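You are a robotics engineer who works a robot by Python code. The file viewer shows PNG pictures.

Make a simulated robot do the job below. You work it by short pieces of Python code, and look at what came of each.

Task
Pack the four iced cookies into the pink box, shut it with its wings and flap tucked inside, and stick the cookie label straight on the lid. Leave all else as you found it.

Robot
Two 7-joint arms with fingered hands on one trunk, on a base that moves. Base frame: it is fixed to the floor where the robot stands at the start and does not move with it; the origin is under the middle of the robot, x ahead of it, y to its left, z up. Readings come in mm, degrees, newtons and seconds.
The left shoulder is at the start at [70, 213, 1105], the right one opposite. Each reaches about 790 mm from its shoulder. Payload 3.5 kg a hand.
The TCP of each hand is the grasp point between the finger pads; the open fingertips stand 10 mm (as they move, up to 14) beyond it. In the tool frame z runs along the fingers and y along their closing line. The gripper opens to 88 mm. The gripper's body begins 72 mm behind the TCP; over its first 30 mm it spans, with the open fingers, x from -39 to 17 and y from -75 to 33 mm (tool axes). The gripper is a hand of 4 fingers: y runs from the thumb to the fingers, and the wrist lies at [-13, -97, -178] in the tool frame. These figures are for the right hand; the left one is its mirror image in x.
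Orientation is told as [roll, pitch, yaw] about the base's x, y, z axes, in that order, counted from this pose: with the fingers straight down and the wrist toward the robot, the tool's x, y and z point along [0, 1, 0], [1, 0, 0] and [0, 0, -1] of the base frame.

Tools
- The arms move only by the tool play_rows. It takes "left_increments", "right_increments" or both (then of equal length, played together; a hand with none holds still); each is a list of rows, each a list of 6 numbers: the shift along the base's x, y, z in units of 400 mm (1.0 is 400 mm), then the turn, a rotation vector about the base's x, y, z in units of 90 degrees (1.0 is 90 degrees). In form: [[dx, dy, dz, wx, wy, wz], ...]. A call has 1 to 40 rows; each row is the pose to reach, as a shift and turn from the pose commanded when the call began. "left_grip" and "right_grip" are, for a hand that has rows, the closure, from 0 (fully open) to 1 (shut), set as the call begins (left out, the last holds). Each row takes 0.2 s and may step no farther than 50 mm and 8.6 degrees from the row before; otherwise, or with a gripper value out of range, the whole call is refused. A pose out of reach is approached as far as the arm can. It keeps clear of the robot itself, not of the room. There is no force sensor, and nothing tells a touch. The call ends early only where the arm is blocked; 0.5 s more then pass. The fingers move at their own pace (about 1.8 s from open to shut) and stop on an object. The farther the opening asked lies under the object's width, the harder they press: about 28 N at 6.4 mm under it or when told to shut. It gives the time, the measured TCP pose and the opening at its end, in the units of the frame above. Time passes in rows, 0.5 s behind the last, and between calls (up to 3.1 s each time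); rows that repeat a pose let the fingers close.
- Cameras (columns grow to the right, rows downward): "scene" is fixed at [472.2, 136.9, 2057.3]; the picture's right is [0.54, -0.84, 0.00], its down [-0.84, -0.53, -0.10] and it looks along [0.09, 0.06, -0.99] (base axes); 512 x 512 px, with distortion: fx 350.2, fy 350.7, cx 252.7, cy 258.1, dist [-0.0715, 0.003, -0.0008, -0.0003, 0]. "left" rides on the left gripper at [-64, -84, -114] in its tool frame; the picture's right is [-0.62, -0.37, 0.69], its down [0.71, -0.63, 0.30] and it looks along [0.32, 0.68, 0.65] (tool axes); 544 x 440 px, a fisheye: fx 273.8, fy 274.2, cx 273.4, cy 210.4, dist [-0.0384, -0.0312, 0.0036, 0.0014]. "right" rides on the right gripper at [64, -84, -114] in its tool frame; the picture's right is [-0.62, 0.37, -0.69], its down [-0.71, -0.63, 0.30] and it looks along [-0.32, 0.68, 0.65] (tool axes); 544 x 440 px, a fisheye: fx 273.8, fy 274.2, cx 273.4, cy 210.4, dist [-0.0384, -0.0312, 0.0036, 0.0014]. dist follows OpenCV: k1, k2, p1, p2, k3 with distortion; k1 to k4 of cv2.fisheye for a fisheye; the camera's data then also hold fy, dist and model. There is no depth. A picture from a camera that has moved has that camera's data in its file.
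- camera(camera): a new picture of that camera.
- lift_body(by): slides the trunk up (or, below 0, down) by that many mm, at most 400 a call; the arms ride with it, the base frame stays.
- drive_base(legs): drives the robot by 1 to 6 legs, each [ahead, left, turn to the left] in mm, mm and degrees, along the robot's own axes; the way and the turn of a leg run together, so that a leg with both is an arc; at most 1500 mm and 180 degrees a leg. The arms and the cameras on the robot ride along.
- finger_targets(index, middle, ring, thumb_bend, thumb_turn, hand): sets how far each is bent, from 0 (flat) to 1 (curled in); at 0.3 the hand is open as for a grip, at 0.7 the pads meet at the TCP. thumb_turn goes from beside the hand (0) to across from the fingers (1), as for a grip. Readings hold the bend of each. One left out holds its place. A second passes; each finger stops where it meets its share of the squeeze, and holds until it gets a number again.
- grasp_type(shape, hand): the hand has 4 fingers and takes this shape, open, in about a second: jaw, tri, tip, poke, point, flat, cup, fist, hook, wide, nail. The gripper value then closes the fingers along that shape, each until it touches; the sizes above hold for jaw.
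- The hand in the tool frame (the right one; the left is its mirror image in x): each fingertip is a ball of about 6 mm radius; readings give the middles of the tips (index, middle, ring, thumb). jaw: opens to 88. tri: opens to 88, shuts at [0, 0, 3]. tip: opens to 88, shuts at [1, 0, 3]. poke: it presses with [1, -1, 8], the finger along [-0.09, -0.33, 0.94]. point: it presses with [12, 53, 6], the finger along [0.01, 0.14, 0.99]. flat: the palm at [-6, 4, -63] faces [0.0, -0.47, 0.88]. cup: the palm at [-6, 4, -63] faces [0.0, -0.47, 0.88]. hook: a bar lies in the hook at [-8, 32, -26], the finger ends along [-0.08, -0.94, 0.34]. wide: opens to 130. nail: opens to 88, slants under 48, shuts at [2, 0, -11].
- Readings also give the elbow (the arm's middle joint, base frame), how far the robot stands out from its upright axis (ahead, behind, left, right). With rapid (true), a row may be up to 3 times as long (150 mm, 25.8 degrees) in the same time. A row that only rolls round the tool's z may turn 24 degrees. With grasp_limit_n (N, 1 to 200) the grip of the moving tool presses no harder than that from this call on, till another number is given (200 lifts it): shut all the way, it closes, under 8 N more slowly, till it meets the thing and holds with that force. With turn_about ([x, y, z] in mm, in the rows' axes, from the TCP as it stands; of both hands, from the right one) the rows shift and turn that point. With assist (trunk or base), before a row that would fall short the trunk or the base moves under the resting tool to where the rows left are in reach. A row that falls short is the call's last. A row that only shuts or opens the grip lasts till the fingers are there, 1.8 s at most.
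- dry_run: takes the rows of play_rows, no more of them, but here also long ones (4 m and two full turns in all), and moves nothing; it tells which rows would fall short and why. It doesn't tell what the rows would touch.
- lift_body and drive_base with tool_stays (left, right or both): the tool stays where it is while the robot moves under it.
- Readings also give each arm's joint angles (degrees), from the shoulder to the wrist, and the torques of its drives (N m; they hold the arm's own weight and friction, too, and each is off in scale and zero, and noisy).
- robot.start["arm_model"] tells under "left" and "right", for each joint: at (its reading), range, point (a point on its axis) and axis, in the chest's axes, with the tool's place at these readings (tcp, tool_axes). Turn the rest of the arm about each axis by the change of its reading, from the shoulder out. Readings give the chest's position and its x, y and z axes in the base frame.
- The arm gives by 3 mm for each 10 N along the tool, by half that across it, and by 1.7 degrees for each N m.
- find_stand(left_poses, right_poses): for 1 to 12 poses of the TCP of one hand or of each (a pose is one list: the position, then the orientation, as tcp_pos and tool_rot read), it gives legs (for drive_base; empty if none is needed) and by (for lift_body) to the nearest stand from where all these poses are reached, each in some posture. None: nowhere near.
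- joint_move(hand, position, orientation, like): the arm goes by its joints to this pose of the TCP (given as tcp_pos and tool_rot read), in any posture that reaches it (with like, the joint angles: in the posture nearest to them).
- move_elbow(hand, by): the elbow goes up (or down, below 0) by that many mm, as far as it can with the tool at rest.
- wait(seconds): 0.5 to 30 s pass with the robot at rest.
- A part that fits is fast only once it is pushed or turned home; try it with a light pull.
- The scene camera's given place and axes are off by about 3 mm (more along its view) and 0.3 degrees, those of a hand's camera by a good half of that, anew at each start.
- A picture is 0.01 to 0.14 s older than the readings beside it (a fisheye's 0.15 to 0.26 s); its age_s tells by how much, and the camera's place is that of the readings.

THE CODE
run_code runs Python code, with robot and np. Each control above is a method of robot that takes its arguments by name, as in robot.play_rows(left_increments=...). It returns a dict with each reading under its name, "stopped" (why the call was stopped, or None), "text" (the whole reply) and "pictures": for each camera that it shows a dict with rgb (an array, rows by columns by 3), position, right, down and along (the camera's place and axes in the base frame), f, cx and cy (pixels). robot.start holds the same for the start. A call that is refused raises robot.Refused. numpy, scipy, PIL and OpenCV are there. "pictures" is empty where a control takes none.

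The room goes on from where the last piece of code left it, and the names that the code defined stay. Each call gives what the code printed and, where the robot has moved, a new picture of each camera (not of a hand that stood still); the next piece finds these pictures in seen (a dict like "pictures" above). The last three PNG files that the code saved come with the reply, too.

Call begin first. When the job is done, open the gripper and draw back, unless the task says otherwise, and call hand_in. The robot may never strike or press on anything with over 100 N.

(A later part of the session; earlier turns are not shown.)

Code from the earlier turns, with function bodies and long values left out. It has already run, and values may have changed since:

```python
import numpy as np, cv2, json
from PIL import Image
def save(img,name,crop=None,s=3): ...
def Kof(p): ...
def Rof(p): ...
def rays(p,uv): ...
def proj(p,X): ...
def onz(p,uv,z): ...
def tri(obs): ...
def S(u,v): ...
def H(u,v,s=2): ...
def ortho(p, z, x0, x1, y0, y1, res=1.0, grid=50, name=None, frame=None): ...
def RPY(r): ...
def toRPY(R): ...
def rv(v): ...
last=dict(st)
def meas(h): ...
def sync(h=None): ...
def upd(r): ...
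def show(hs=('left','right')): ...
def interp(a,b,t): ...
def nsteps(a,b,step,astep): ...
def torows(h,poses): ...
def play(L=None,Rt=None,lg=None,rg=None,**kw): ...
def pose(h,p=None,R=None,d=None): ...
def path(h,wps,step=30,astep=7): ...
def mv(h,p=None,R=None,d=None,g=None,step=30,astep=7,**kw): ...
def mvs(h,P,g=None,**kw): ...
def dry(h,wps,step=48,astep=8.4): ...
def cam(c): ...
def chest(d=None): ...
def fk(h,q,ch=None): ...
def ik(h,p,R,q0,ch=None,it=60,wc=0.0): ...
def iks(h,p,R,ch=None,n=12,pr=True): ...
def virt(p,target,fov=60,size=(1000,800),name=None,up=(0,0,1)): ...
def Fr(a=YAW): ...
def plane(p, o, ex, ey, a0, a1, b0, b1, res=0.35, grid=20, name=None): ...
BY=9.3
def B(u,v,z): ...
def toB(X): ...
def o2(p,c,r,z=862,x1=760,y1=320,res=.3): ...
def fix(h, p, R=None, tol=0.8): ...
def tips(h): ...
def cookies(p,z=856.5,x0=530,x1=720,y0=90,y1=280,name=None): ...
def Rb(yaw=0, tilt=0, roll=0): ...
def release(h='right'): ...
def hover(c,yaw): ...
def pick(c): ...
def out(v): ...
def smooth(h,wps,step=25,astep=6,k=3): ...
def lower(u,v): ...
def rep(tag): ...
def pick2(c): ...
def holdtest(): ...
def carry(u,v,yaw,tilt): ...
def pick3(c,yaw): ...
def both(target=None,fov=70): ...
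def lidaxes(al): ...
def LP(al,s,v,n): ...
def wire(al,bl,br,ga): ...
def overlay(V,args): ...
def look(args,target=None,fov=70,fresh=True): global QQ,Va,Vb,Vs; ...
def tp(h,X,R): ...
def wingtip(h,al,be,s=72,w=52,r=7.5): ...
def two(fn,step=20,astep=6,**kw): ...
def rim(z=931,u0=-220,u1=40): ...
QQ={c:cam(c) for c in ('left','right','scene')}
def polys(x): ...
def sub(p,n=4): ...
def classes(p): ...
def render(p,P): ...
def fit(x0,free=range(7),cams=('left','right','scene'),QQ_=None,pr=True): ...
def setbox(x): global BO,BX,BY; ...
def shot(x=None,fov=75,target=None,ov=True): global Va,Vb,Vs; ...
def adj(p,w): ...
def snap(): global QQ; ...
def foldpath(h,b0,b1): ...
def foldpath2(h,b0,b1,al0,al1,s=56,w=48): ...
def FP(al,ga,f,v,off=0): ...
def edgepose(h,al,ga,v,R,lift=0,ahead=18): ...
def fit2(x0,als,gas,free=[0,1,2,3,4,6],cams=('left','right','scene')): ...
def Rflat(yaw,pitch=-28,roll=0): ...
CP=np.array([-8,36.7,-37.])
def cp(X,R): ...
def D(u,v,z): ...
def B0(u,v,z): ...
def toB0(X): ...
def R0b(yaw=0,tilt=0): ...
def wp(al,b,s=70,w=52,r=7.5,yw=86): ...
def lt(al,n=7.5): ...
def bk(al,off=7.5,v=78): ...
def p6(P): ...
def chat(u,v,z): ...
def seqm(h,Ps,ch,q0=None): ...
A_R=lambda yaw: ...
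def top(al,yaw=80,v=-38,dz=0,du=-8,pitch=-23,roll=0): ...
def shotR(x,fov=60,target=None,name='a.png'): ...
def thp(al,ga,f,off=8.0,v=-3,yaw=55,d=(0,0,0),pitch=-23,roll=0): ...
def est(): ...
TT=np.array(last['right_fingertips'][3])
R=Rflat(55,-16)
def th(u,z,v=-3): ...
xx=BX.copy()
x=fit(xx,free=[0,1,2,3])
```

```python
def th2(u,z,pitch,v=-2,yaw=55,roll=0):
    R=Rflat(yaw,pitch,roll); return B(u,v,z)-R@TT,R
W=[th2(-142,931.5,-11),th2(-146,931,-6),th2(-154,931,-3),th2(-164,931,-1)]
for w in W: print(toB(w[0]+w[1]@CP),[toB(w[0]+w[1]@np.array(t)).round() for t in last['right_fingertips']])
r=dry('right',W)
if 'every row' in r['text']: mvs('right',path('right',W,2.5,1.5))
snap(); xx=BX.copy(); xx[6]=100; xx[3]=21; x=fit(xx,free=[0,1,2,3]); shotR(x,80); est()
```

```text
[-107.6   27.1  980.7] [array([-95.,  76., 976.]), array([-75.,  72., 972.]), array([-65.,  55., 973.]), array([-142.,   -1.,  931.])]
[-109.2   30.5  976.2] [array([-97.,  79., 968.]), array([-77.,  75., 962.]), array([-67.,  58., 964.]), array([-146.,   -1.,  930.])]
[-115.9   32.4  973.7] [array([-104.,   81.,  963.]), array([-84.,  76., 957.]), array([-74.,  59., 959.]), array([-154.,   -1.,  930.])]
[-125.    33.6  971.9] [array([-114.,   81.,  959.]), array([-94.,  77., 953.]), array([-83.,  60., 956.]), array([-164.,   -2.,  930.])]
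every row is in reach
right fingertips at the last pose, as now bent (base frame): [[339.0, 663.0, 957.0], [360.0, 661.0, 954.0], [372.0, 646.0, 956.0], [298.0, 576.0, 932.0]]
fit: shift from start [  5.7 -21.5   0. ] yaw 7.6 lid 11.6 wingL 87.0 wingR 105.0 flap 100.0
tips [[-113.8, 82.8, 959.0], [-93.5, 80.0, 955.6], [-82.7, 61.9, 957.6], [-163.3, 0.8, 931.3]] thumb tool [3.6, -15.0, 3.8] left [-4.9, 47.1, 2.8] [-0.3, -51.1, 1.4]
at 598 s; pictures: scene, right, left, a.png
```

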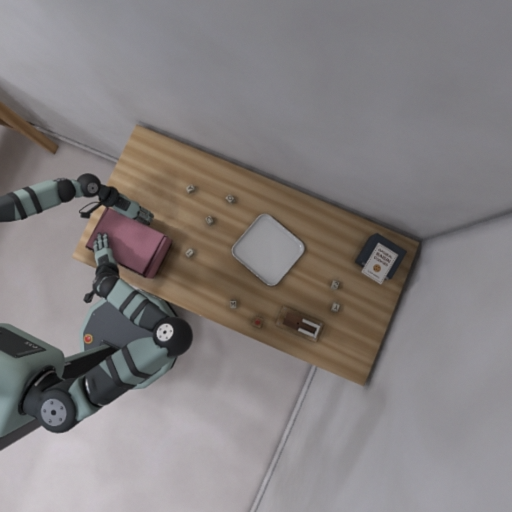

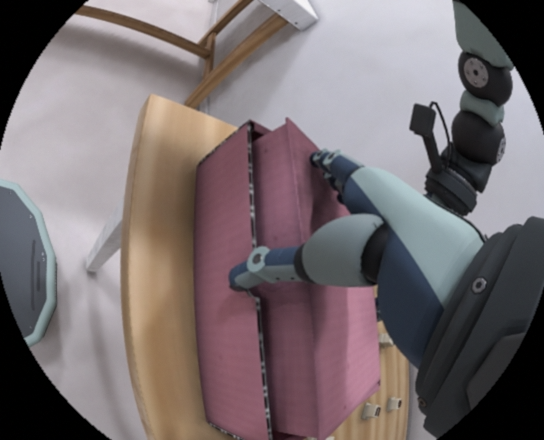

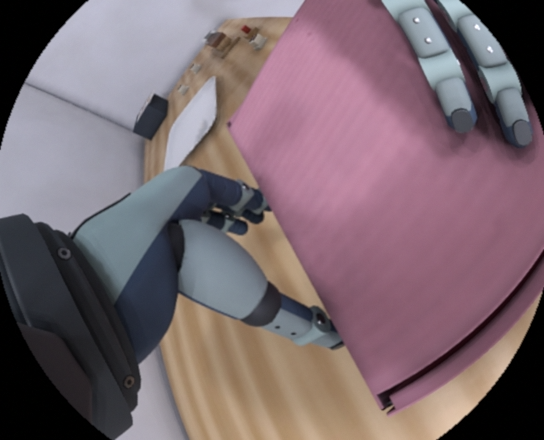

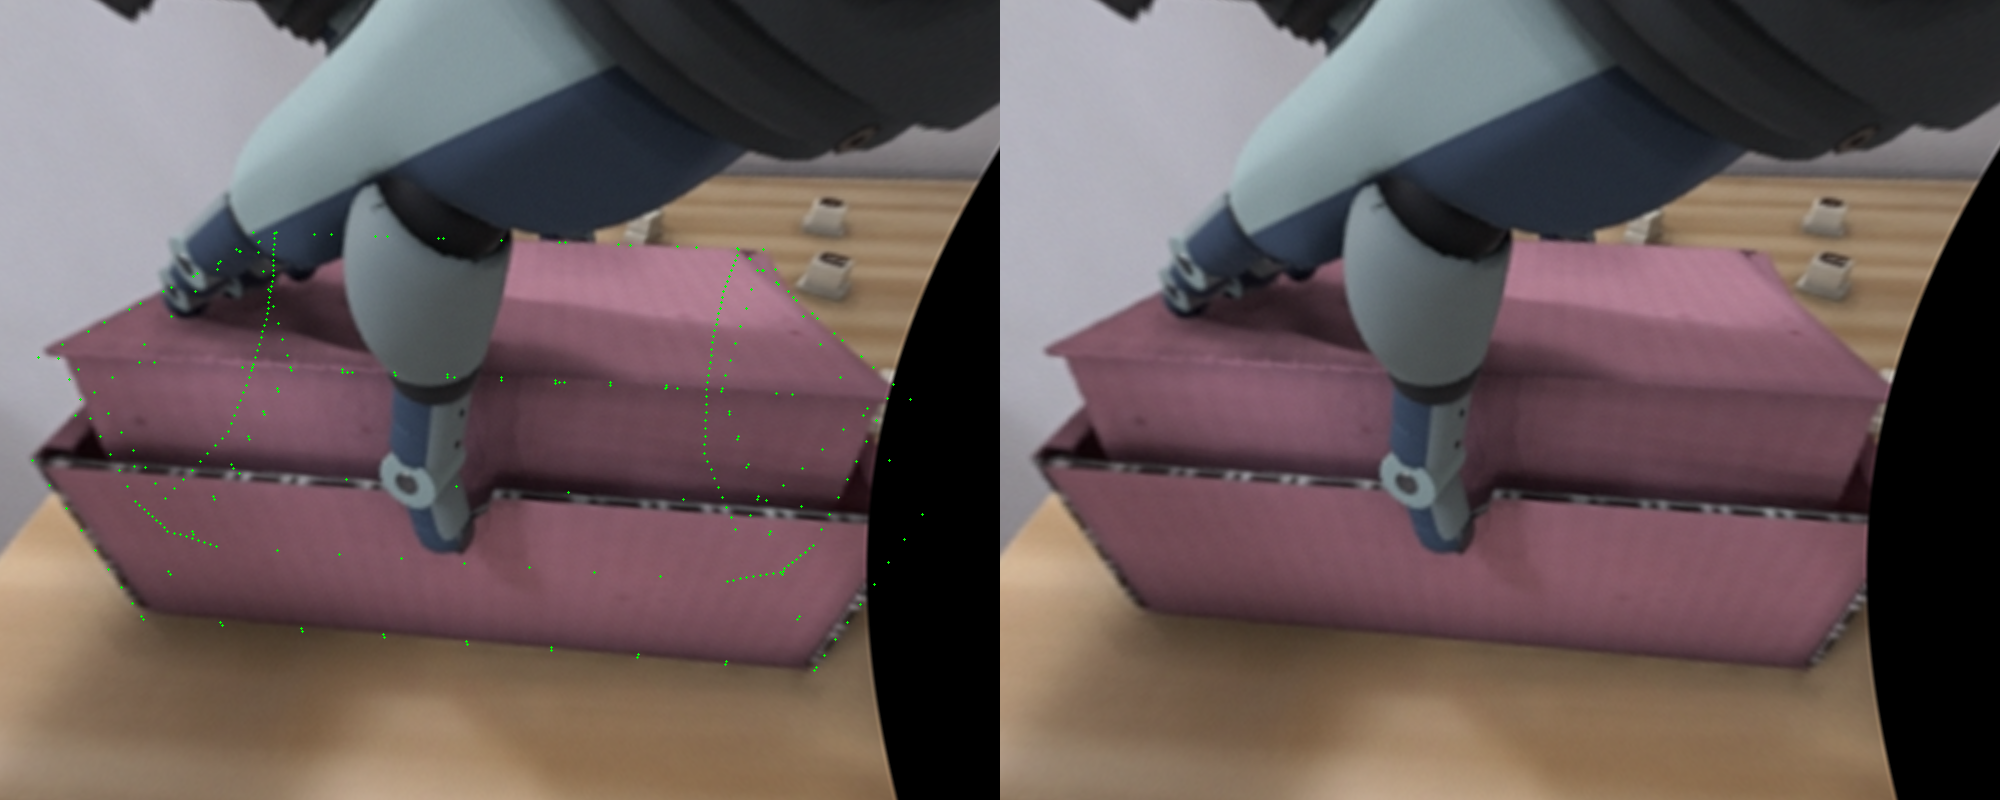

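```python
mv('right',d=D(-2,0,-17),step=2)
snap(); xx=x.copy(); xx[6]=92; xx[3]=2; x=fit(xx,free=[0,1,2,3]); shotR(x,80); est(); show()
```

```text
fit: shift from start [  5.7 -22.    0. ] yaw 7.4 lid 1.6 wingL 87.0 wingR 105.0 flap 92.0
tips [[-117.3, 81.8, 940.8], [-95.3, 80.1, 939.9], [-86.3, 61.0, 939.5], [-166.8, -0.2, 913.3]] thumb tool [3.6, -15.0, 3.8] left [-4.9, 47.1, 2.8] [-0.3, -51.1, 1.4]
left [476.1 616.4 910.8] [  0.   -0.1 -82. ] w 82.5 err [-0.6  1.1 -1.2] elbow [246.2, 810.4, 1256.4] q [95.5, -1.0, 33.8, 54.6, -4.6, -39.4, -84.0]
right [306.2 587.3 917.4] [ 0.  -1.2 61.2] w 85.1 err [-1.1  1.1  0.1] elbow [285.8, 242.3, 1234.9] q [90.4, 38.4, 63.6, 125.3, 30.3, 31.0, -73.4]
at 600 s; pictures: scene, right, a.png
```

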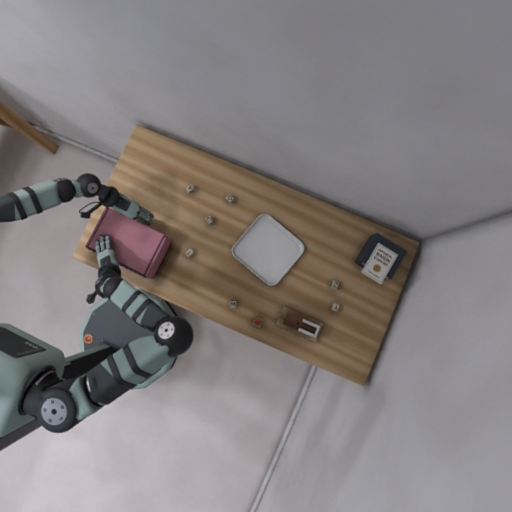

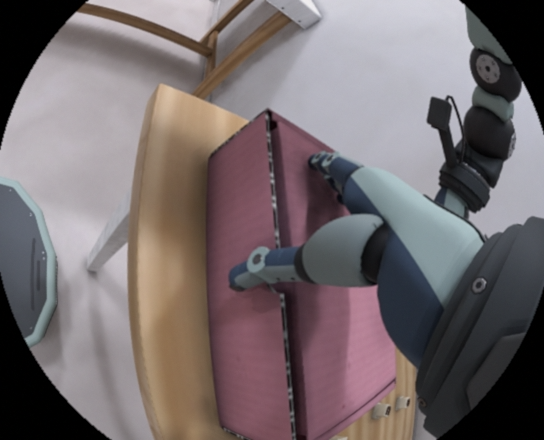

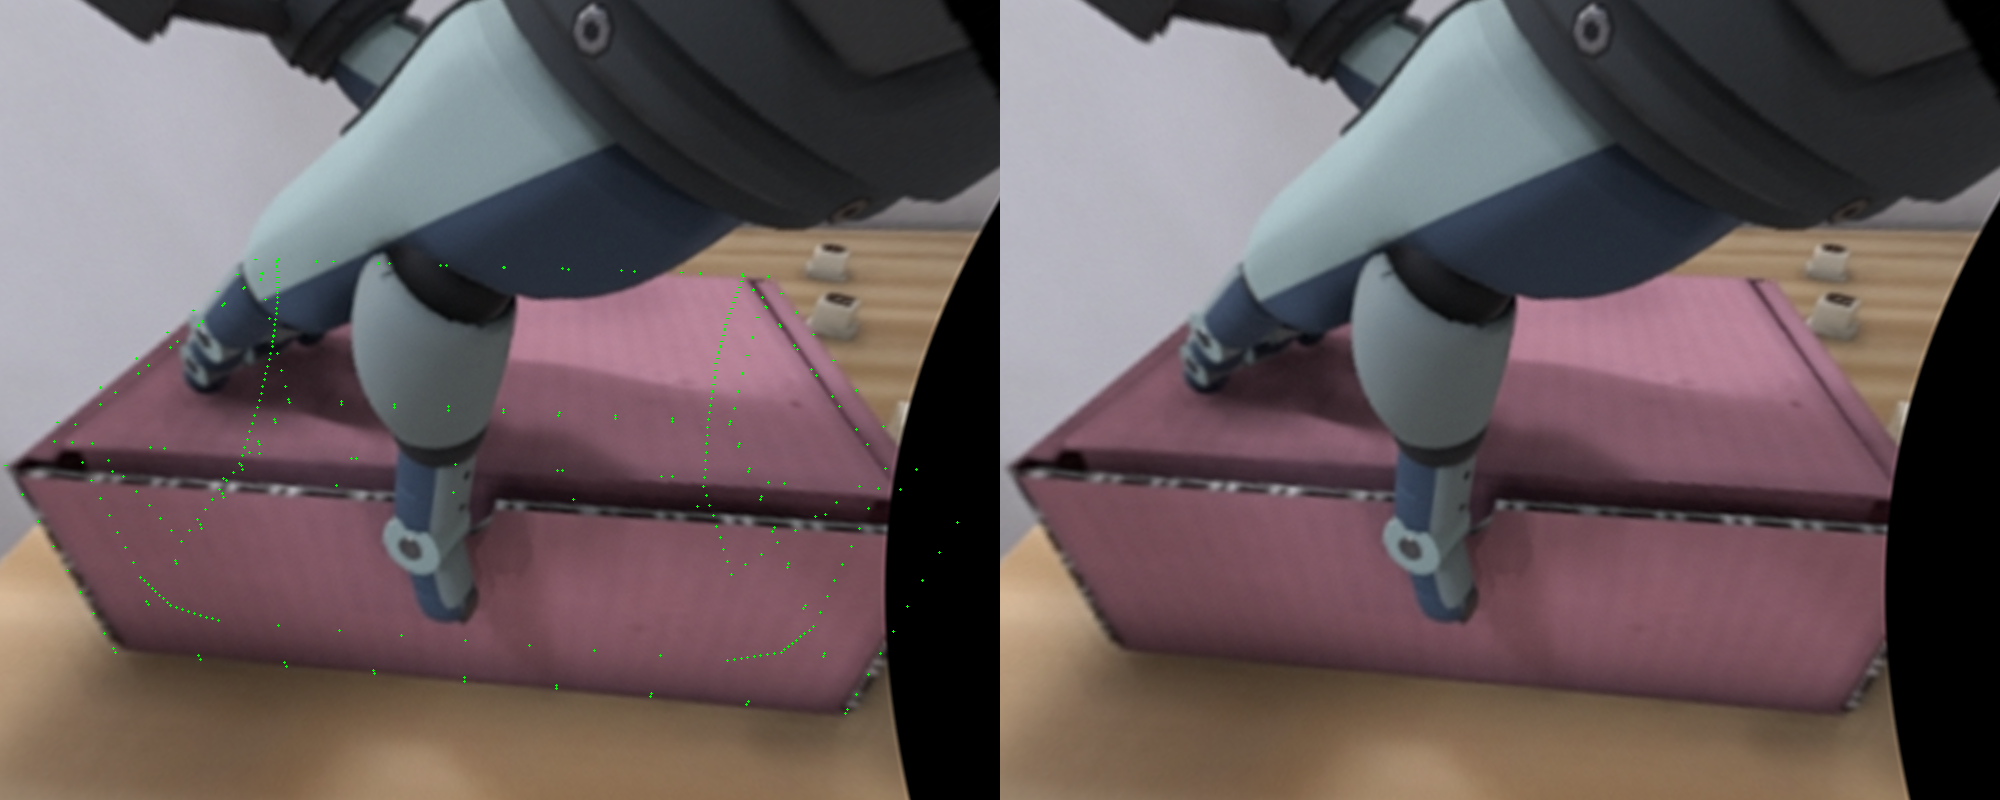

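```python
mv('right',d=D(0,0,-6),step=1.5)
upd(robot.wait(seconds=2))
snap(); xx=x.copy(); xx[6]=90; xx[3]=-1; x=fit(xx,free=[0,1,2]); shotR(x,80); est(); show(); print(last['right_fingertips'])
```

```text
fit: shift from start [  4.8 -21.8   0. ] yaw 7.3 lid -1.0 wingL 87.0 wingR 105.0 flap 90.0
tips [[-116.4, 80.5, 935.1], [-95.9, 80.1, 933.1], [-85.6, 60.5, 934.0], [-166.3, -0.6, 907.8]] thumb tool [3.6, -15.0, 3.8] left [-4.9, 47.1, 2.8] [-0.3, -51.1, 1.4]
left [476.1 616.1 910.6] [  0.   -0.1 -82. ] w 82.5 err [-0.6  0.8 -1.4] elbow [246.2, 810.4, 1256.4] q [95.5, -1.0, 33.8, 54.6, -4.6, -39.4, -84.0]
right [306.8 587.  911.9] [ 0.1 -1.2 61.1] w 83.6 err [-0.5  0.8  0.6] elbow [284.3, 244.0, 1233.4] q [89.5, 38.3, 63.1, 124.6, 29.0, 31.3, -74.7]
[[9.6, 80.5, -21.5], [-7.4, 92.0, -19.3], [-27.1, 81.9, -20.4], [3.6, -15.0, 3.8]]
at 604 s; pictures: scene, right, a.png
```

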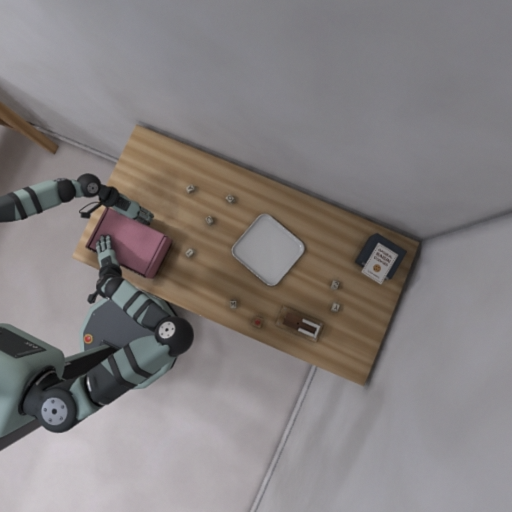

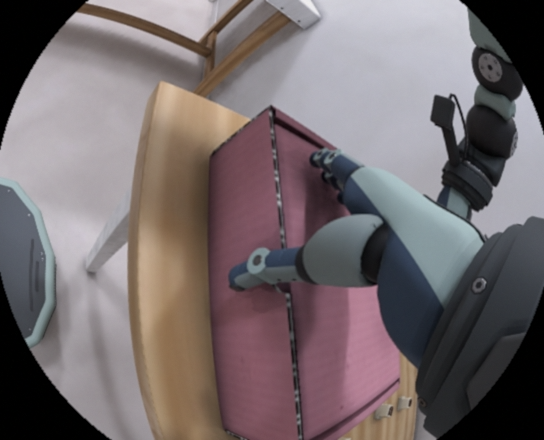

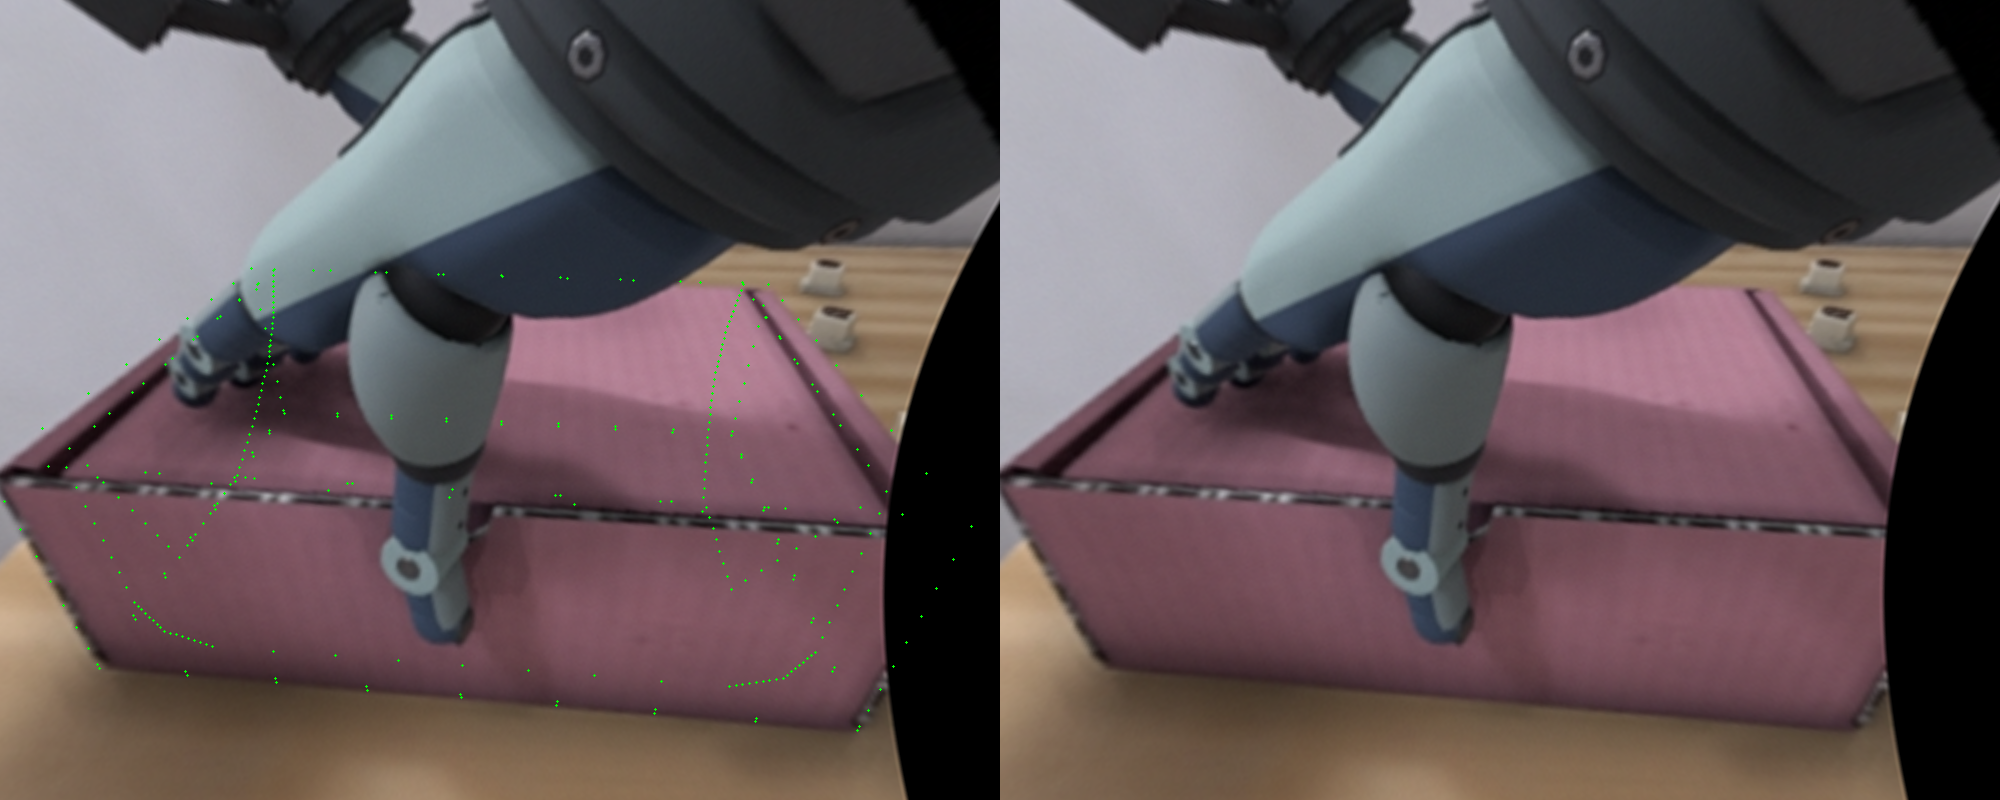

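```python
mv('right',d=D(-2,0,12),step=2)
mv('right',d=D(-2,0,20),step=5)
upd(robot.wait(seconds=2))
snap(); xx=x.copy(); xx[6]=90; xx[3]=1; x=fit(xx,free=[0,1,2,3]); shot(x); shotR(x,80); est()
```

```text
fit: shift from start [  5.7 -22.    0. ] yaw 7.6 lid 1.4 wingL 87.0 wingR 105.0 flap 90.0
tips [[-119.6, 80.2, 968.1], [-99.7, 76.0, 963.1], [-88.8, 60.1, 966.9], [-169.6, -0.9, 941.3]] thumb tool [3.6, -15.0, 3.8] left [-4.9, 47.1, 2.8] [-0.3, -51.1, 1.4]
at 609 s; pictures: scene, right, b.png, a.png
```

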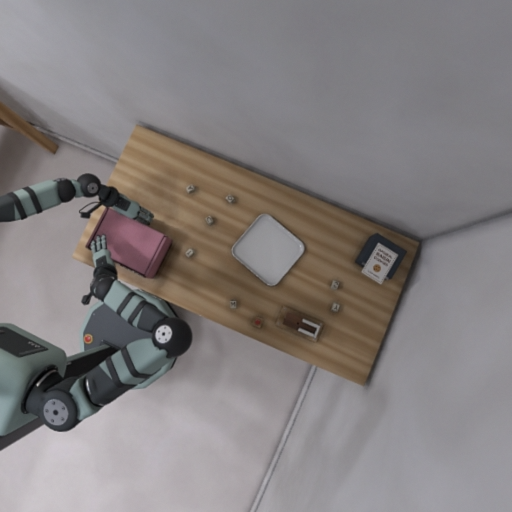

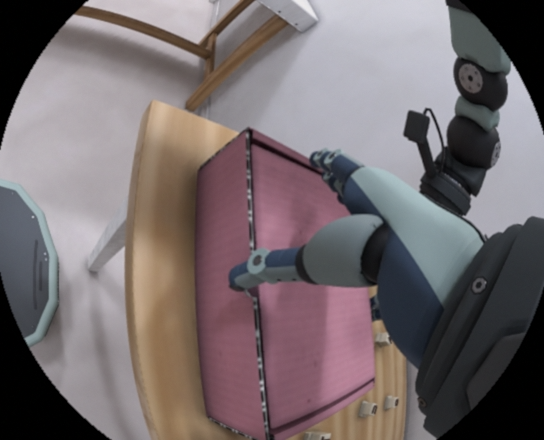

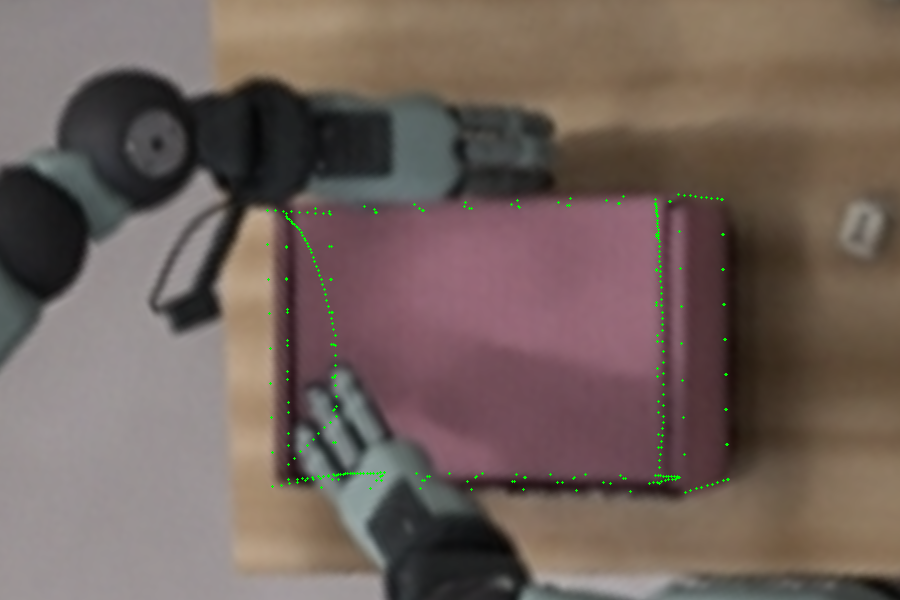

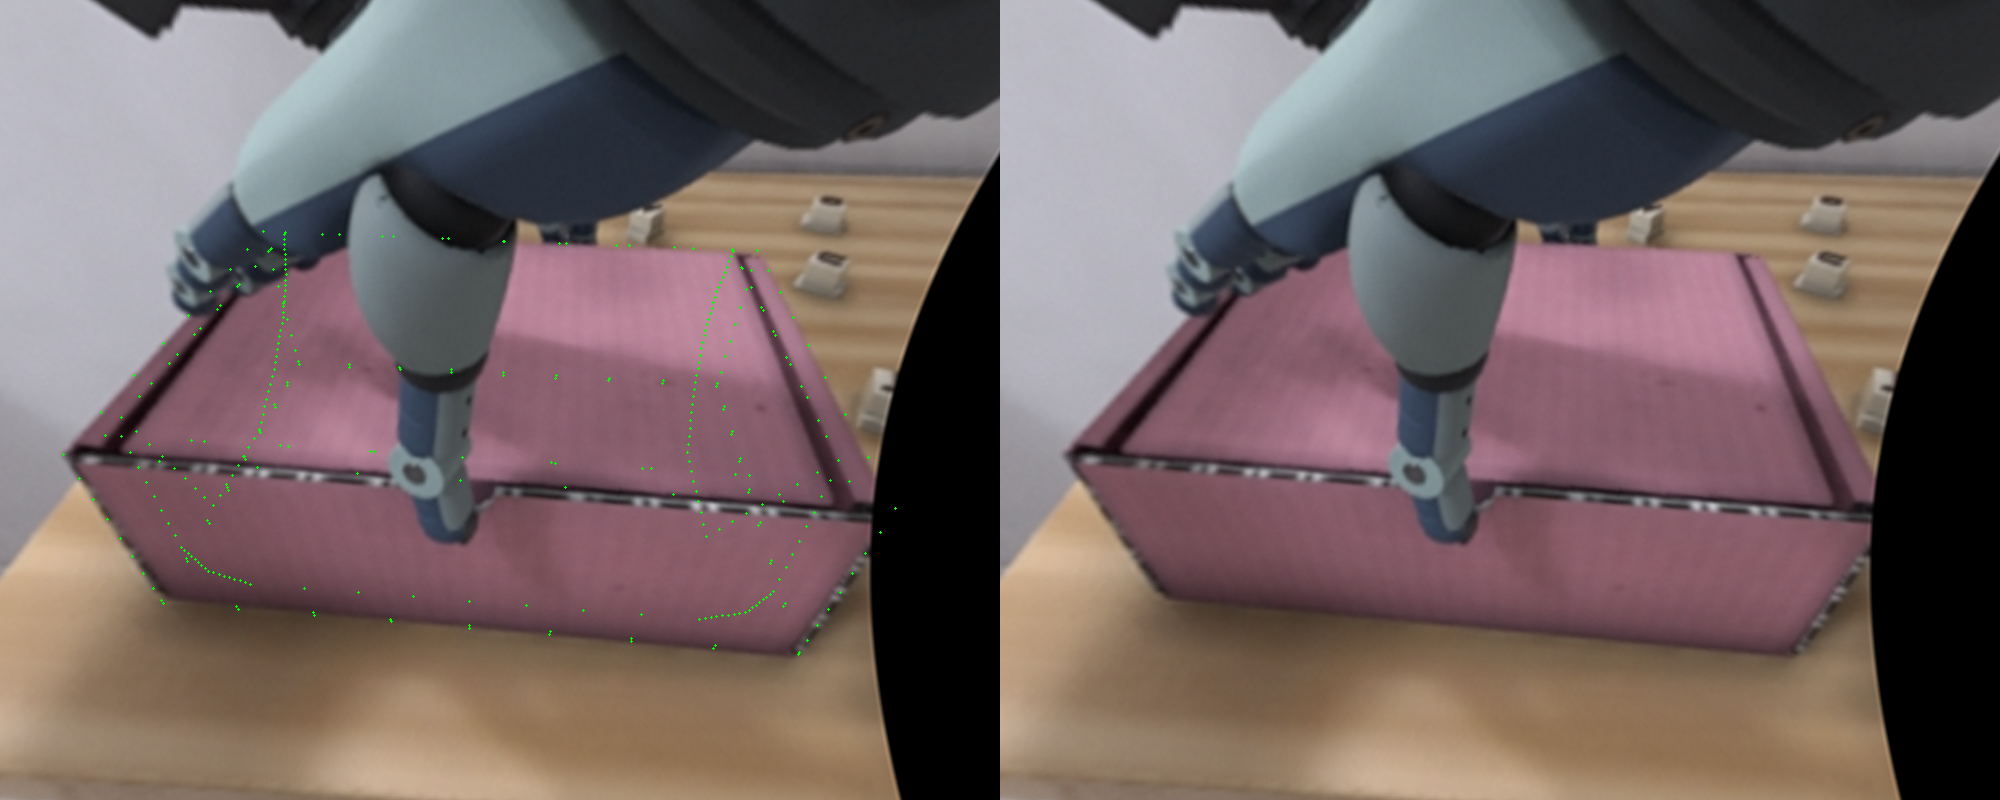

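```python
x[3]=-1; setbox(x)
mv('left',d=D(14,0,0),step=5)
WL=[pose('left',d=D(0,0,90)),(B(-40,200,1060),Rb(-70,0))]
WR=[pose('right',d=D(0,0,60)),(B(-150,-90,1050),Rflat(65,-10))]
r=dry('left',WL); r2=dry('right',WR)
if 'every row' in r['text'] and 'every row' in r2['text']:
    play(L=smooth('left',WL,25,6),Rt=smooth('right',WR,25,6))
upd(robot.grasp_type(shape='jaw',hand='right'))
snap(); virt(QQ['scene'],(770,-160,925),14,size=(900,900),name='a.png',up=Fr(9.3)[:,0]); show()
print(last.keys()); print({k:v for k,v in last.items() if 'stand' in k or 'out' in k})
print(last['text'])
```

```text
every row is in reach
left fingertips at the last pose, as now bent (base frame): [[410.0, 747.0, 1057.0], [424.0, 751.0, 1057.0], [437.0, 756.0, 1060.0], [369.0, 836.0, 1058.0]]
every row is in reach
right fingertips at the last pose, as now bent (base frame): [[335.0, 565.0, 1085.0], [356.0, 568.0, 1083.0], [371.0, 555.0, 1085.0], [314.0, 476.0, 1045.0]]
left [ 392.4  791.2 1059.4] [  0.1   0.1 -62.4] w 82.5 err [-0.7  1.2 -0.6] elbow [127.6, 959.8, 1407.0] q [135.7, 31.1, 23.1, 101.7, 2.1, -30.2, -79.6]
right [ 323.6  491.  1050.4] [-0.2 -9.8 72.6] w 76.4 err [1.2 3.  0.4] elbow [173.0, 118.2, 1279.0] q [112.3, 71.0, 69.2, 134.7, 38.2, -4.1, -87.1]
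dict_keys(['stopped', 'text', 'clock', 'left_tcp_pos', 'left_tool_rot', 'left_gripper_width', 'left_shape', 'left_bend', 'left_fingertips', 'left_joint angles', 'left_joint torques', 'left_elbow', 'right_tcp_pos', 'right_tool_rot', 'right_gripper_width', 'right_shape', 'right_bend', 'right_fingertips', 'right_joint angles', 'right_joint torques', 'right_elbow', 'trunk travel left (down, up)', 'robot x, y, heading', 'stands out', 'chest position', 'chest axes', 'pictures', 'arm_model', "left joints allow a turn about the tool's z of", "right joints allow a turn about the tool's z of", 'right hand out of reach, approached as far as the arm can'])
{'stands out': [557.0, 265.0, 430.0, 551.0], "left joints allow a turn about the tool's z of": [150.0, -180.0], "right joints allow a turn about the tool's z of": [30.0, -130.0], 'right hand out of reach, approached as far as the arm can': 'row 4 (row 4: joint 4 at its end (1 is at the shoulder); short by 26.0 mm and 0.0 degrees)'}
clock: 614.6
left_tcp_pos: [392.4, 791.2, 1059.4]
left_tool_rot: [0.1, 0.1, -62.4]
left_gripper_width: 82.5
left_shape: jaw
left_bend: [0.31, 0.3, 0.3, 0.29, 0.98]
left_fingertips: [[-4.9, 47.1, 2.8], [8.9, 49.7, 3.3], [23.4, 50.9, 0.1], [-0.3, -51.1, 1.4]]
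left_joint angles: [135.7, 31.1, 23.1, 101.7, 2.1, -30.2, -79.6]
left_joint torques: [13.77, -1.97, 3.56, -2.39, -0.78, 0.08, 0.13]
left_elbow: [127.6, 959.8, 1407.0]
right_tcp_pos: [323.6, 491.0, 1050.4]
right_tool_rot: [-0.2, -9.8, 72.6]
right_gripper_width: 76.4
right_shape: jaw
right_bend: [0.36, 0.36, 0.36, 0.34, 1.0]
right_fingertips: [[4.2, 44.2, 2.7], [-9.0, 43.7, 2.6], [-23.4, 44.6, -0.6], [0.7, -41.6, 3.8]]
right_joint angles: [112.3, 71.0, 69.2, 134.7, 38.2, -4.1, -87.1]
right_joint torques: [5.14, -2.03, 4.11, 0.1, -1.19, -0.04, 0.02]
right_elbow: [173.0, 118.2, 1279.0]
trunk travel left (down, up): [-802.0, 38.0]
robot x, y, heading: [-85.8, 567.1, 8.7]
stands out: [557.0, 265.0, 430.0, 551.0]
chest position: [-83.2, 565.8, 1238.2]
chest axes: [[0.9879, 0.1553, -0.0029], [-0.1553, 0.9879, 0.0004], [0.0029, 0.0001, 1.0]]
at 615 s; pictures: scene, right, left, a.png
```

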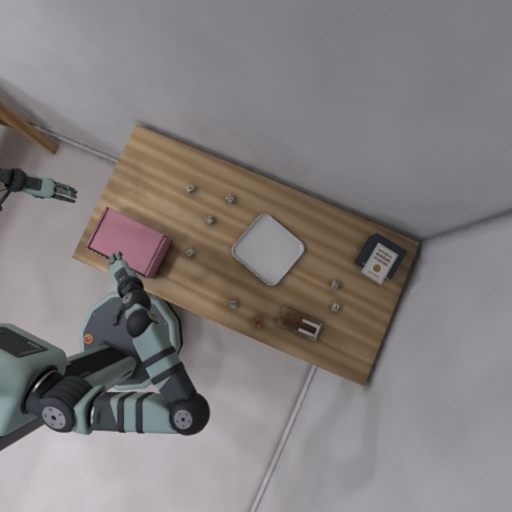

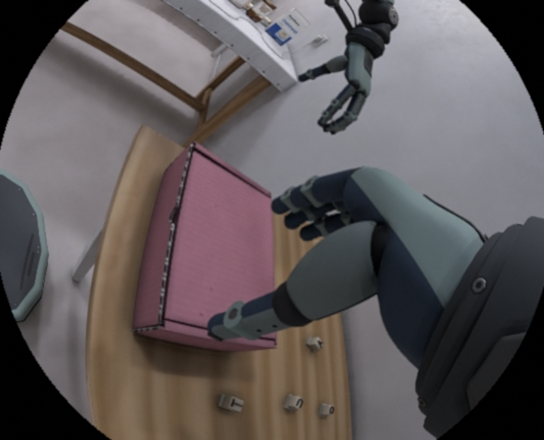

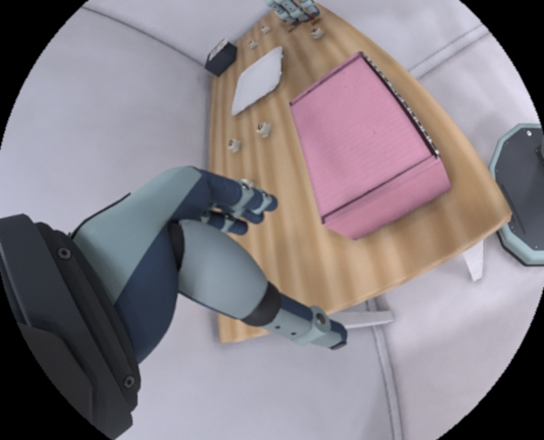

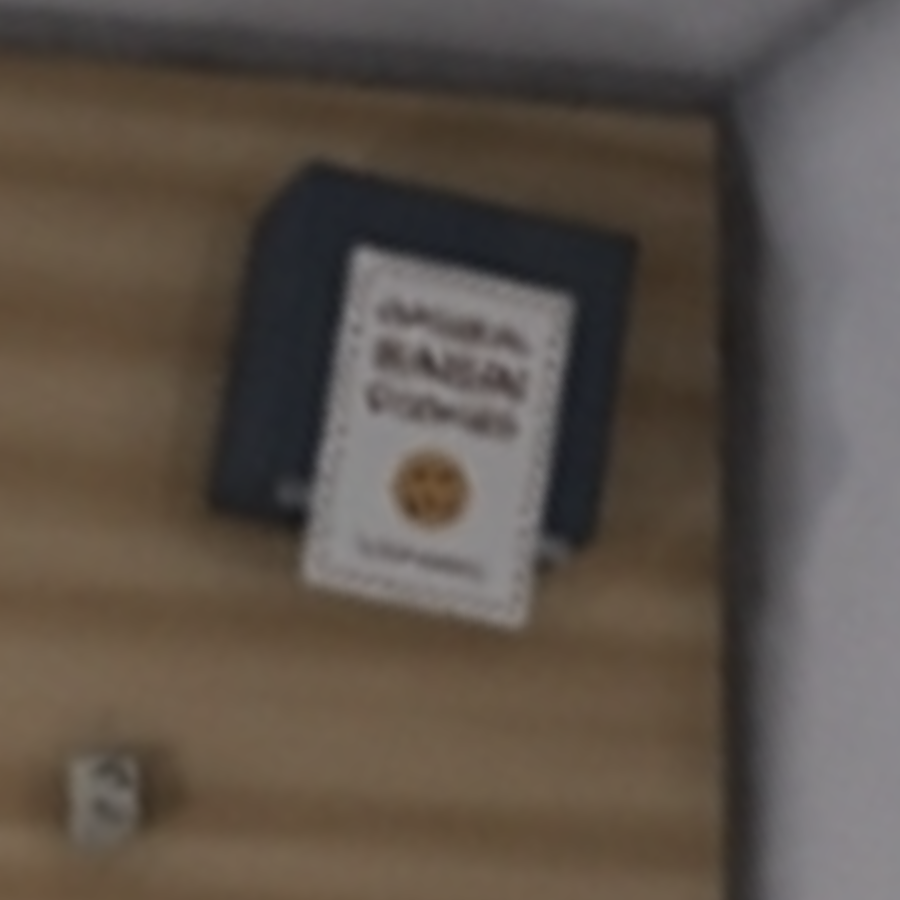

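```python
V=virt(QQ['scene'],(770,-160,925),14,size=(900,900),up=Fr(9.3)[:,0])
C=np.array([onz(V,uv,927) for uv in [(356,246),(575,294),(525,627),(303,578)]]).reshape(4,3); print(C, np.linalg.norm(C[0]-C[3]),np.linalg.norm(C[0]-C[1]))
dv=(C[0]+C[1]-C[2]-C[3]); print('dir',np.degrees(np.arctan2(dv[1],dv[0])), 'near mid',(C[2]+C[3])/2, toB0((C[2]+C[3])/2))
def Rup(psi,pitch=0,roll=0):
    # palm up, tool z level along heading psi, pitch>0 dips the fingers
    return Fr(psi)@rv([0,pitch,0])@rv([roll,0,0])@np.array([[0,-1,0],[0,0,-1],[1,0,0.]]).T
LN=(C[2]+C[3])/2
def chat2(u,v,z,hd): return B0(u,v,z),Fr(hd)
for (u,v,z,hd) in [(-520,-480,1240,9),(-520,-480,1150,9),(-500,-420,1240,0),(-480,-400,1240,-10)]:
    ch=chat2(u,v,z,hd); print(u,v,z,hd)
    o=iks('right',LN+[10,0,0],Rup(-2.5),ch,n=10,pr=False)
    for q,m,e in o[:4]: print('   ',q,round(m),'elbow B0',toB0(e))
print('at box')
for (u,v,z,hd) in [(-600,0,1240,9),(-680,0,1240,9),(-640,60,1240,9)]:
    ch=chat2(u,v,z,hd); print(u,v,z,hd)
    o=iks('right',B(-118,0,950),Rup(BY,10),ch,n=10,pr=False)
    for q,m,e in o[:3]: print('   ',q,round(m),'elbow B0',toB0(e))
```

```text
[[ 830.2 -116.7  927. ]
 [ 831.9 -193.6  927. ]
 [ 716.7 -194.1  927. ]
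 [ 716.9 -117.9  927. ]] 113.31488717516821 76.97212126124953
dir 0.429165889168927 near mid [ 716.8 -156.   927. ] [ 138.1 -806.7  927. ]
-520 -480 1240 9
    [ 71.3  46.7  81.4  80.   17.6  39.7 112.3] 60 elbow B0 [-244.6 -889.5 1165. ]
    [  96.3  -15.7  -34.6   80.6   -7.    30.6 -142.1] 7 elbow B0 [-164.1 -630.9 1248.8]
-520 -480 1150 9
    [ 83.9  50.7  82.7  88.9  35.4  40.1 122.2] 49 elbow B0 [-247.3 -904.5 1124.8]
    [ 111.9  -16.3  -33.    90.8  -14.1   26.6 -150.1] 7 elbow B0 [-177.7 -627.3 1235.8]
-500 -420 1240 0
    [ 72.9  40.1  79.4  72.1  15.6  30.6 107.4] 63 elbow B0 [-266.5 -844.8 1164.2]
    [  91.8  -18.8  -42.4   72.2  -14.3   29.3 -142. ] 4 elbow B0 [-173.2 -611.8 1228.6]
-480 -400 1240 -10
    [ 73.1  28.1  80.   63.4  16.1  25.5 103.2] 51 elbow B0 [-278.6 -816.9 1156.3]
    [  91.   -22.6  -39.3   63.6  -14.9   24.2 -146.3] 0 elbow B0 [-190.9 -624.7 1223.6]
at box
-600 0 1240 9
    [ 33.7  16.  117.8 112.   15.7  94.7  80.1] 20 elbow B0 [-361.2 -270.9 1006.2]
    [ 45.9  17.3  93.2 110.5 -41.8  95.8  46.3] 19 elbow B0 [-324.2 -274.6 1039.8]
    [ 108.7  -14.3   46.3  108.3   61.9   33.  -145.5] 9 elbow B0 [-261.1 -121.8 1312.1]
-680 0 1240 9
    [ 35.4   6.4 117.4  93.5 -41.4  83.8  22.5] 29 elbow B0 [-430.8 -221.6 1007.2]
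    [ 44.1   9.4 127.2  91.6  53.9  82.5 107.6] 20 elbow B0 [-395.8 -239.9 1041.1]
    [ 53.    9.1 119.5  87.7  71.6  76.5 131.9] 12 elbow B0 [-369.1 -236.7 1074.5]
-640 60 1240 9
    [ 33.1  19.8 112.8 109.4 -49.8  87.5  20. ] 28 elbow B0 [-407.9 -229.2 1006.6]
    [ 115.1   -9.9   32.   110.2   42.2   33.  -154.2] 13 elbow B0 [-302.6  -88.8 1341.1]
at 615 s; pictures: none, as the robot has not moved
```

```python
BOXX=BX.copy()
upd(robot.drive_base(legs=[[-110,-250,0]])); sync()
rx,ry,hd=last['robot x, y, heading']; print(rx,ry,hd,toB0([rx,ry,0]))
def RB(a,l,z):
    rx,ry,hd=last['robot x, y, heading']; return np.array([rx,ry,0])+Fr(hd)@np.array([a,l,z],float)
p=RB(640,-190,1060); R=Rup(hd+10)
o=iks('right',p,R,n=12)
```

```text
-157.1 304.0 8.9 [-649.9 -211.5    0. ]
  q [ 93.9  47.4  77.8 104.6  38.2  35.5 122.9] margin 39 elbow [ 196.1  -61.8 1247.5]
  q [105.1  44.   61.6 105.1  31.9  32.8 129.6] margin 39 elbow [ 199.3  -49.8 1285.3]
  q [ 126.7  -22.9  -23.8  105.4  -28.3   31.5 -172. ] margin 0 elbow [ 166.4  239.4 1382.6]
at 618 s; pictures: scene, right, left
```

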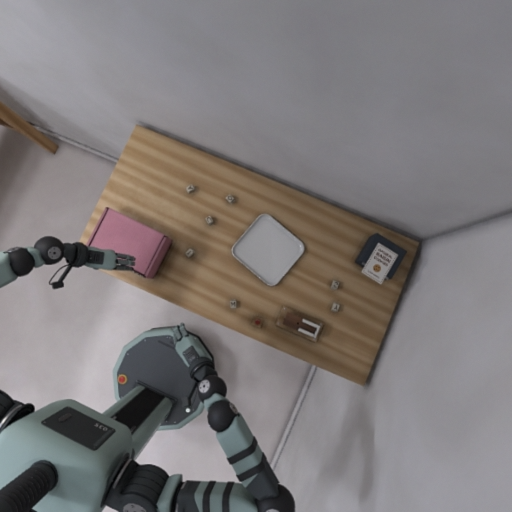

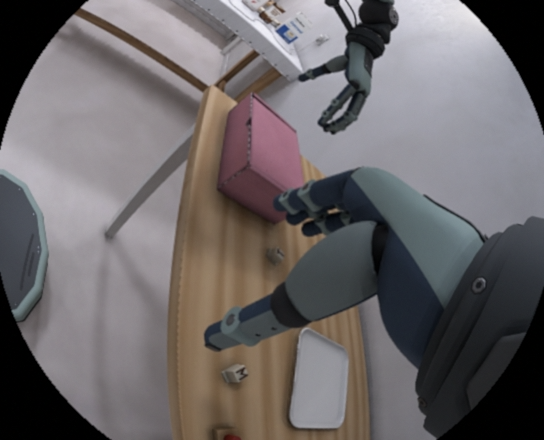

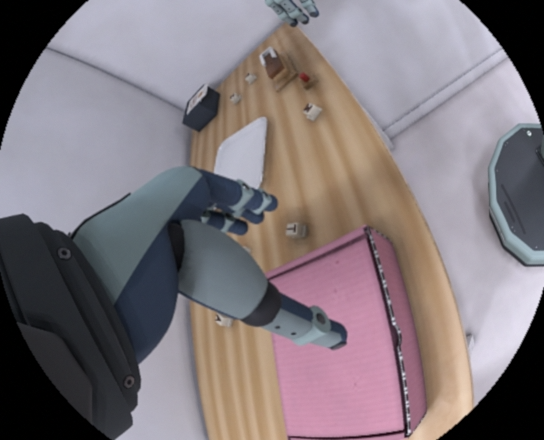

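```python
mv('right',d=Fr(hd)@np.array([50,0,50.]),step=25)
p=RB(650,-190,1100); R=Rup(hd+10)
r=upd(robot.joint_move(hand='right',position=list(map(float,p)),orientation=list(map(float,toRPY(R))),like=[94,44,78,104,38,35,123])); sync()
show(); print(last['stands out'], meas('right')[1].round(2))
```

```text
solution.py:74: UserWarning: Gimbal lock detected. Setting third angle to zero since it is not possible to uniquely determine all angles.
left [ 323.4  524.2 1059.3] [  0.1   0.  -62.4] w 82.5 err [0. 0. 0.] elbow [55.8, 694.6, 1406.3] q [135.8, 31.2, 23.0, 101.9, 2.1, -30.0, -79.6]
right [ 513.8  218.5 1098.5] [140.8  89.9 -20.4] w 86.4 err [0. 0. 0.] elbow [191.5, -54.8, 1274.4] q [100.0, 46.4, 78.5, 103.7, 44.4, 31.7, 127.2]
[662.0, 265.0, 430.0, 477.0] [[ 0.3  0.   0.9]
 [-0.9 -0.   0.3]
 [ 0.  -1.   0. ]]
at 623 s; pictures: scene, right
```

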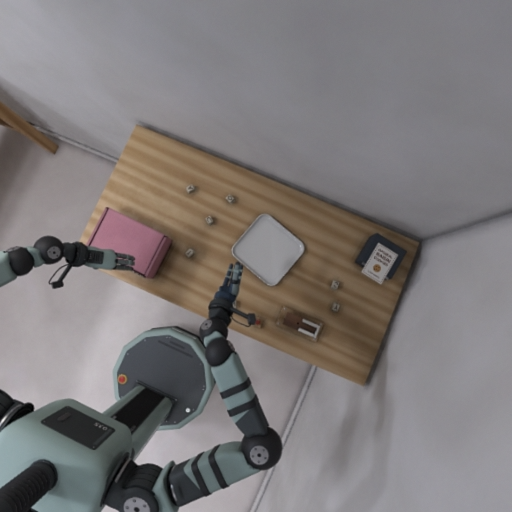

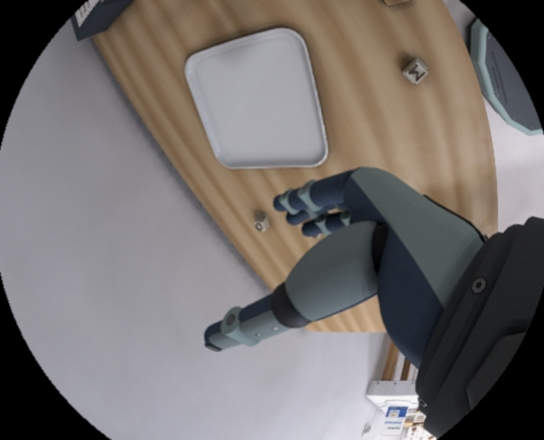

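```python
import warnings; warnings.filterwarnings('ignore')
def goto(u,v,hd2):
    rx,ry,hd=last['robot x, y, heading']; T=B0(u,v,0); d=Fr(hd).T@(T-np.array([rx,ry,0]))
    legs=[[float(d[0]),float(d[1]),0.]]
    if abs(hd2-hd)>0.5: legs.append([0,0,float(hd2-hd)])
    print(legs); r=upd(robot.drive_base(legs=legs)); sync()
    rx,ry,hd=last['robot x, y, heading']; print('now',toB0([rx,ry,0]),hd,'elbows',toB0(last['right_elbow']),toB0(last['left_elbow']))
goto(-520,-340,-8)
show()
snap(); virt(QQ['right'],(750,-156,920),40,size=(1000,800),name='a.png');
```

```text
[[130.80817921181787, -127.63910646395396, 0.0], [0, 0, -16.9]]
now [-519.9 -347.6    0. ] -8.0 elbows [-362.4 -822.4 1271.6] [-159.   -83.8 1406.8]
left [ 515.8  269.4 1060.6] [  0.2   0.1 -79.4] w 82.5 err [0. 0. 0.] elbow [306.7, 509.4, 1406.8] q [135.8, 31.2, 23.0, 101.9, 2.1, -30.0, -79.6]
right [ 611.1  -81.  1101.4] [136.7  89.9 -41.5] w 86.4 err [0. 0. 0.] elbow [225.4, -252.4, 1271.6] q [100.0, 46.4, 78.5, 103.8, 44.4, 31.7, 127.1]
at 626 s; pictures: scene, right, left, a.png
```

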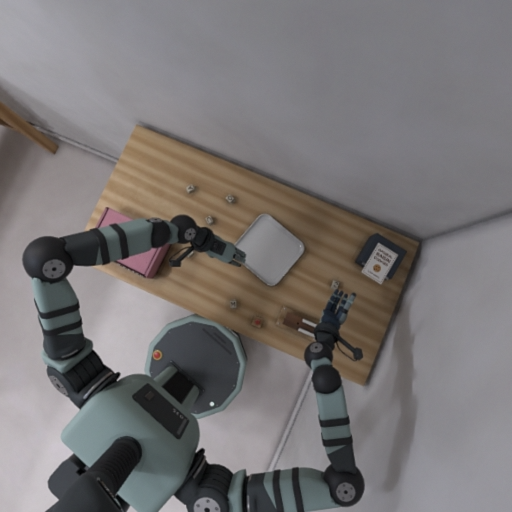

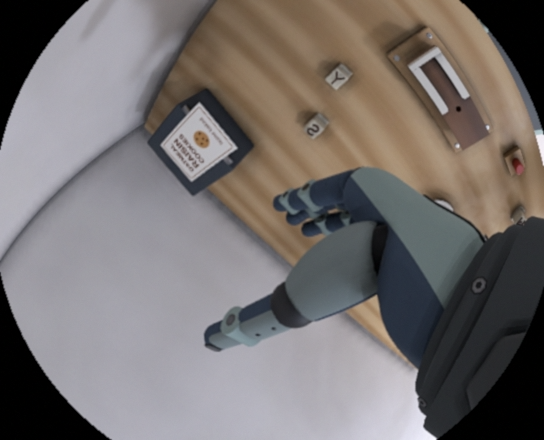

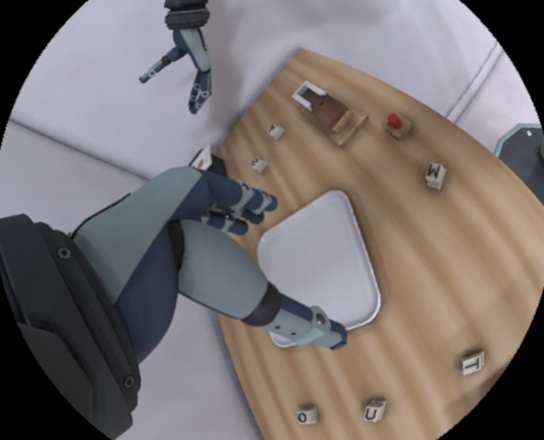

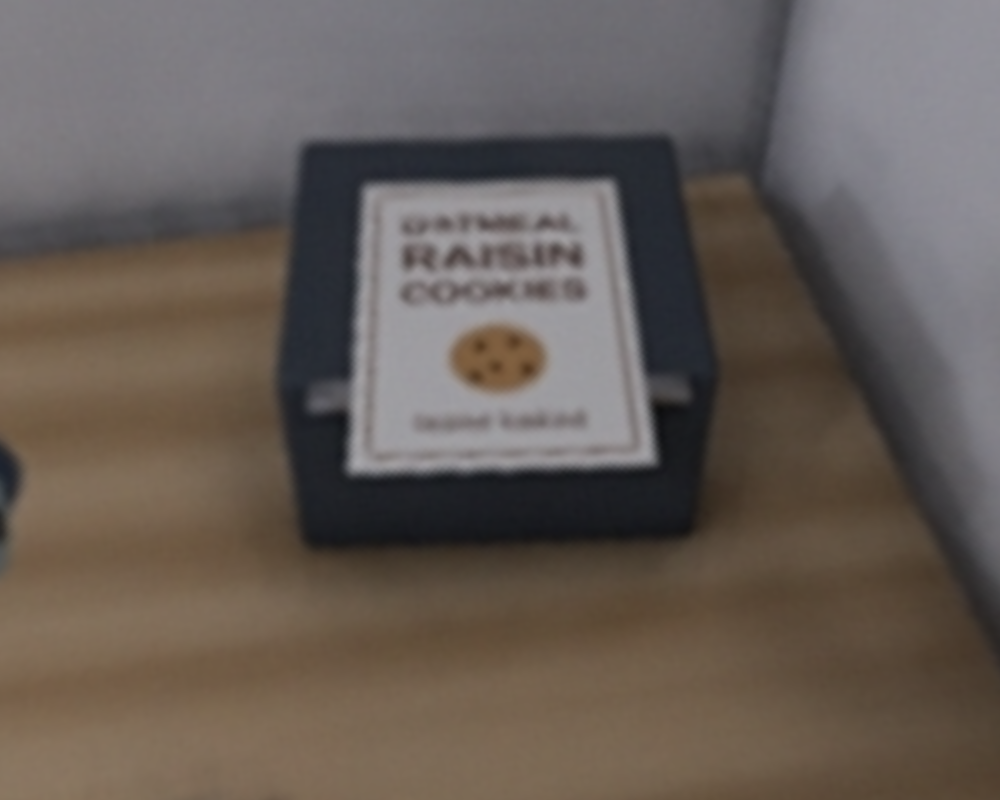

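```python
PV=[QQ['right']]
W=[(np.array([640,-150,1020.]),Rup(0,0)),(np.array([660,-156,960.]),Rup(0,3))]
r=dry('right',W+[(np.array([728,-156,927.]),Rup(0,3))])
if 'every row' in r['text']:
    mvs('right',smooth('right',W[:1],25,6),g=0.55); upd(robot.wait(seconds=0.5)); PV.append(cam('right')); print(toB0(last['right_elbow']))
    mvs('right',smooth('right',W[1:],20,6)); upd(robot.wait(seconds=0.5)); PV.append(cam('right')); print(toB0(last['right_elbow']))
VV=[virt(p,(760,-156,925),fv,size=(900,800)) for p,fv in zip(PV,(34,46,62))]
Image.fromarray(np.hstack([v['rgb'] for v in VV[:2]])).save('a.png'); Image.fromarray(VV[2]['rgb']).save('b.png'); show()
```

```text
every row is in reach
right fingertips at the last pose, as now bent (base frame): [[728.0, -160.0, 878.0], [727.0, -146.0, 876.0], [724.0, -132.0, 876.0], [731.0, -155.0, 976.0]]
[-369.6 -828.2 1235.5]
[-340.  -805.1 1206.3]
left [ 516.9  269.1 1060. ] [  0.1   0.  -79.4] w 82.5 err [ 1.1 -0.3 -0.6] elbow [306.7, 509.4, 1406.8] q [135.9, 31.2, 23.0, 101.9, 2.1, -30.0, -79.6]
right [ 659.3 -153.7  958.4] [ -3.2  87.  176.8] w 39.5 err [-0.7  2.3 -1.6] elbow [244.7, -231.7, 1206.3] q [84.5, 41.5, 69.9, 76.5, 19.7, 20.3, 110.1]
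at 631 s; pictures: scene, right, a.png, b.png
```

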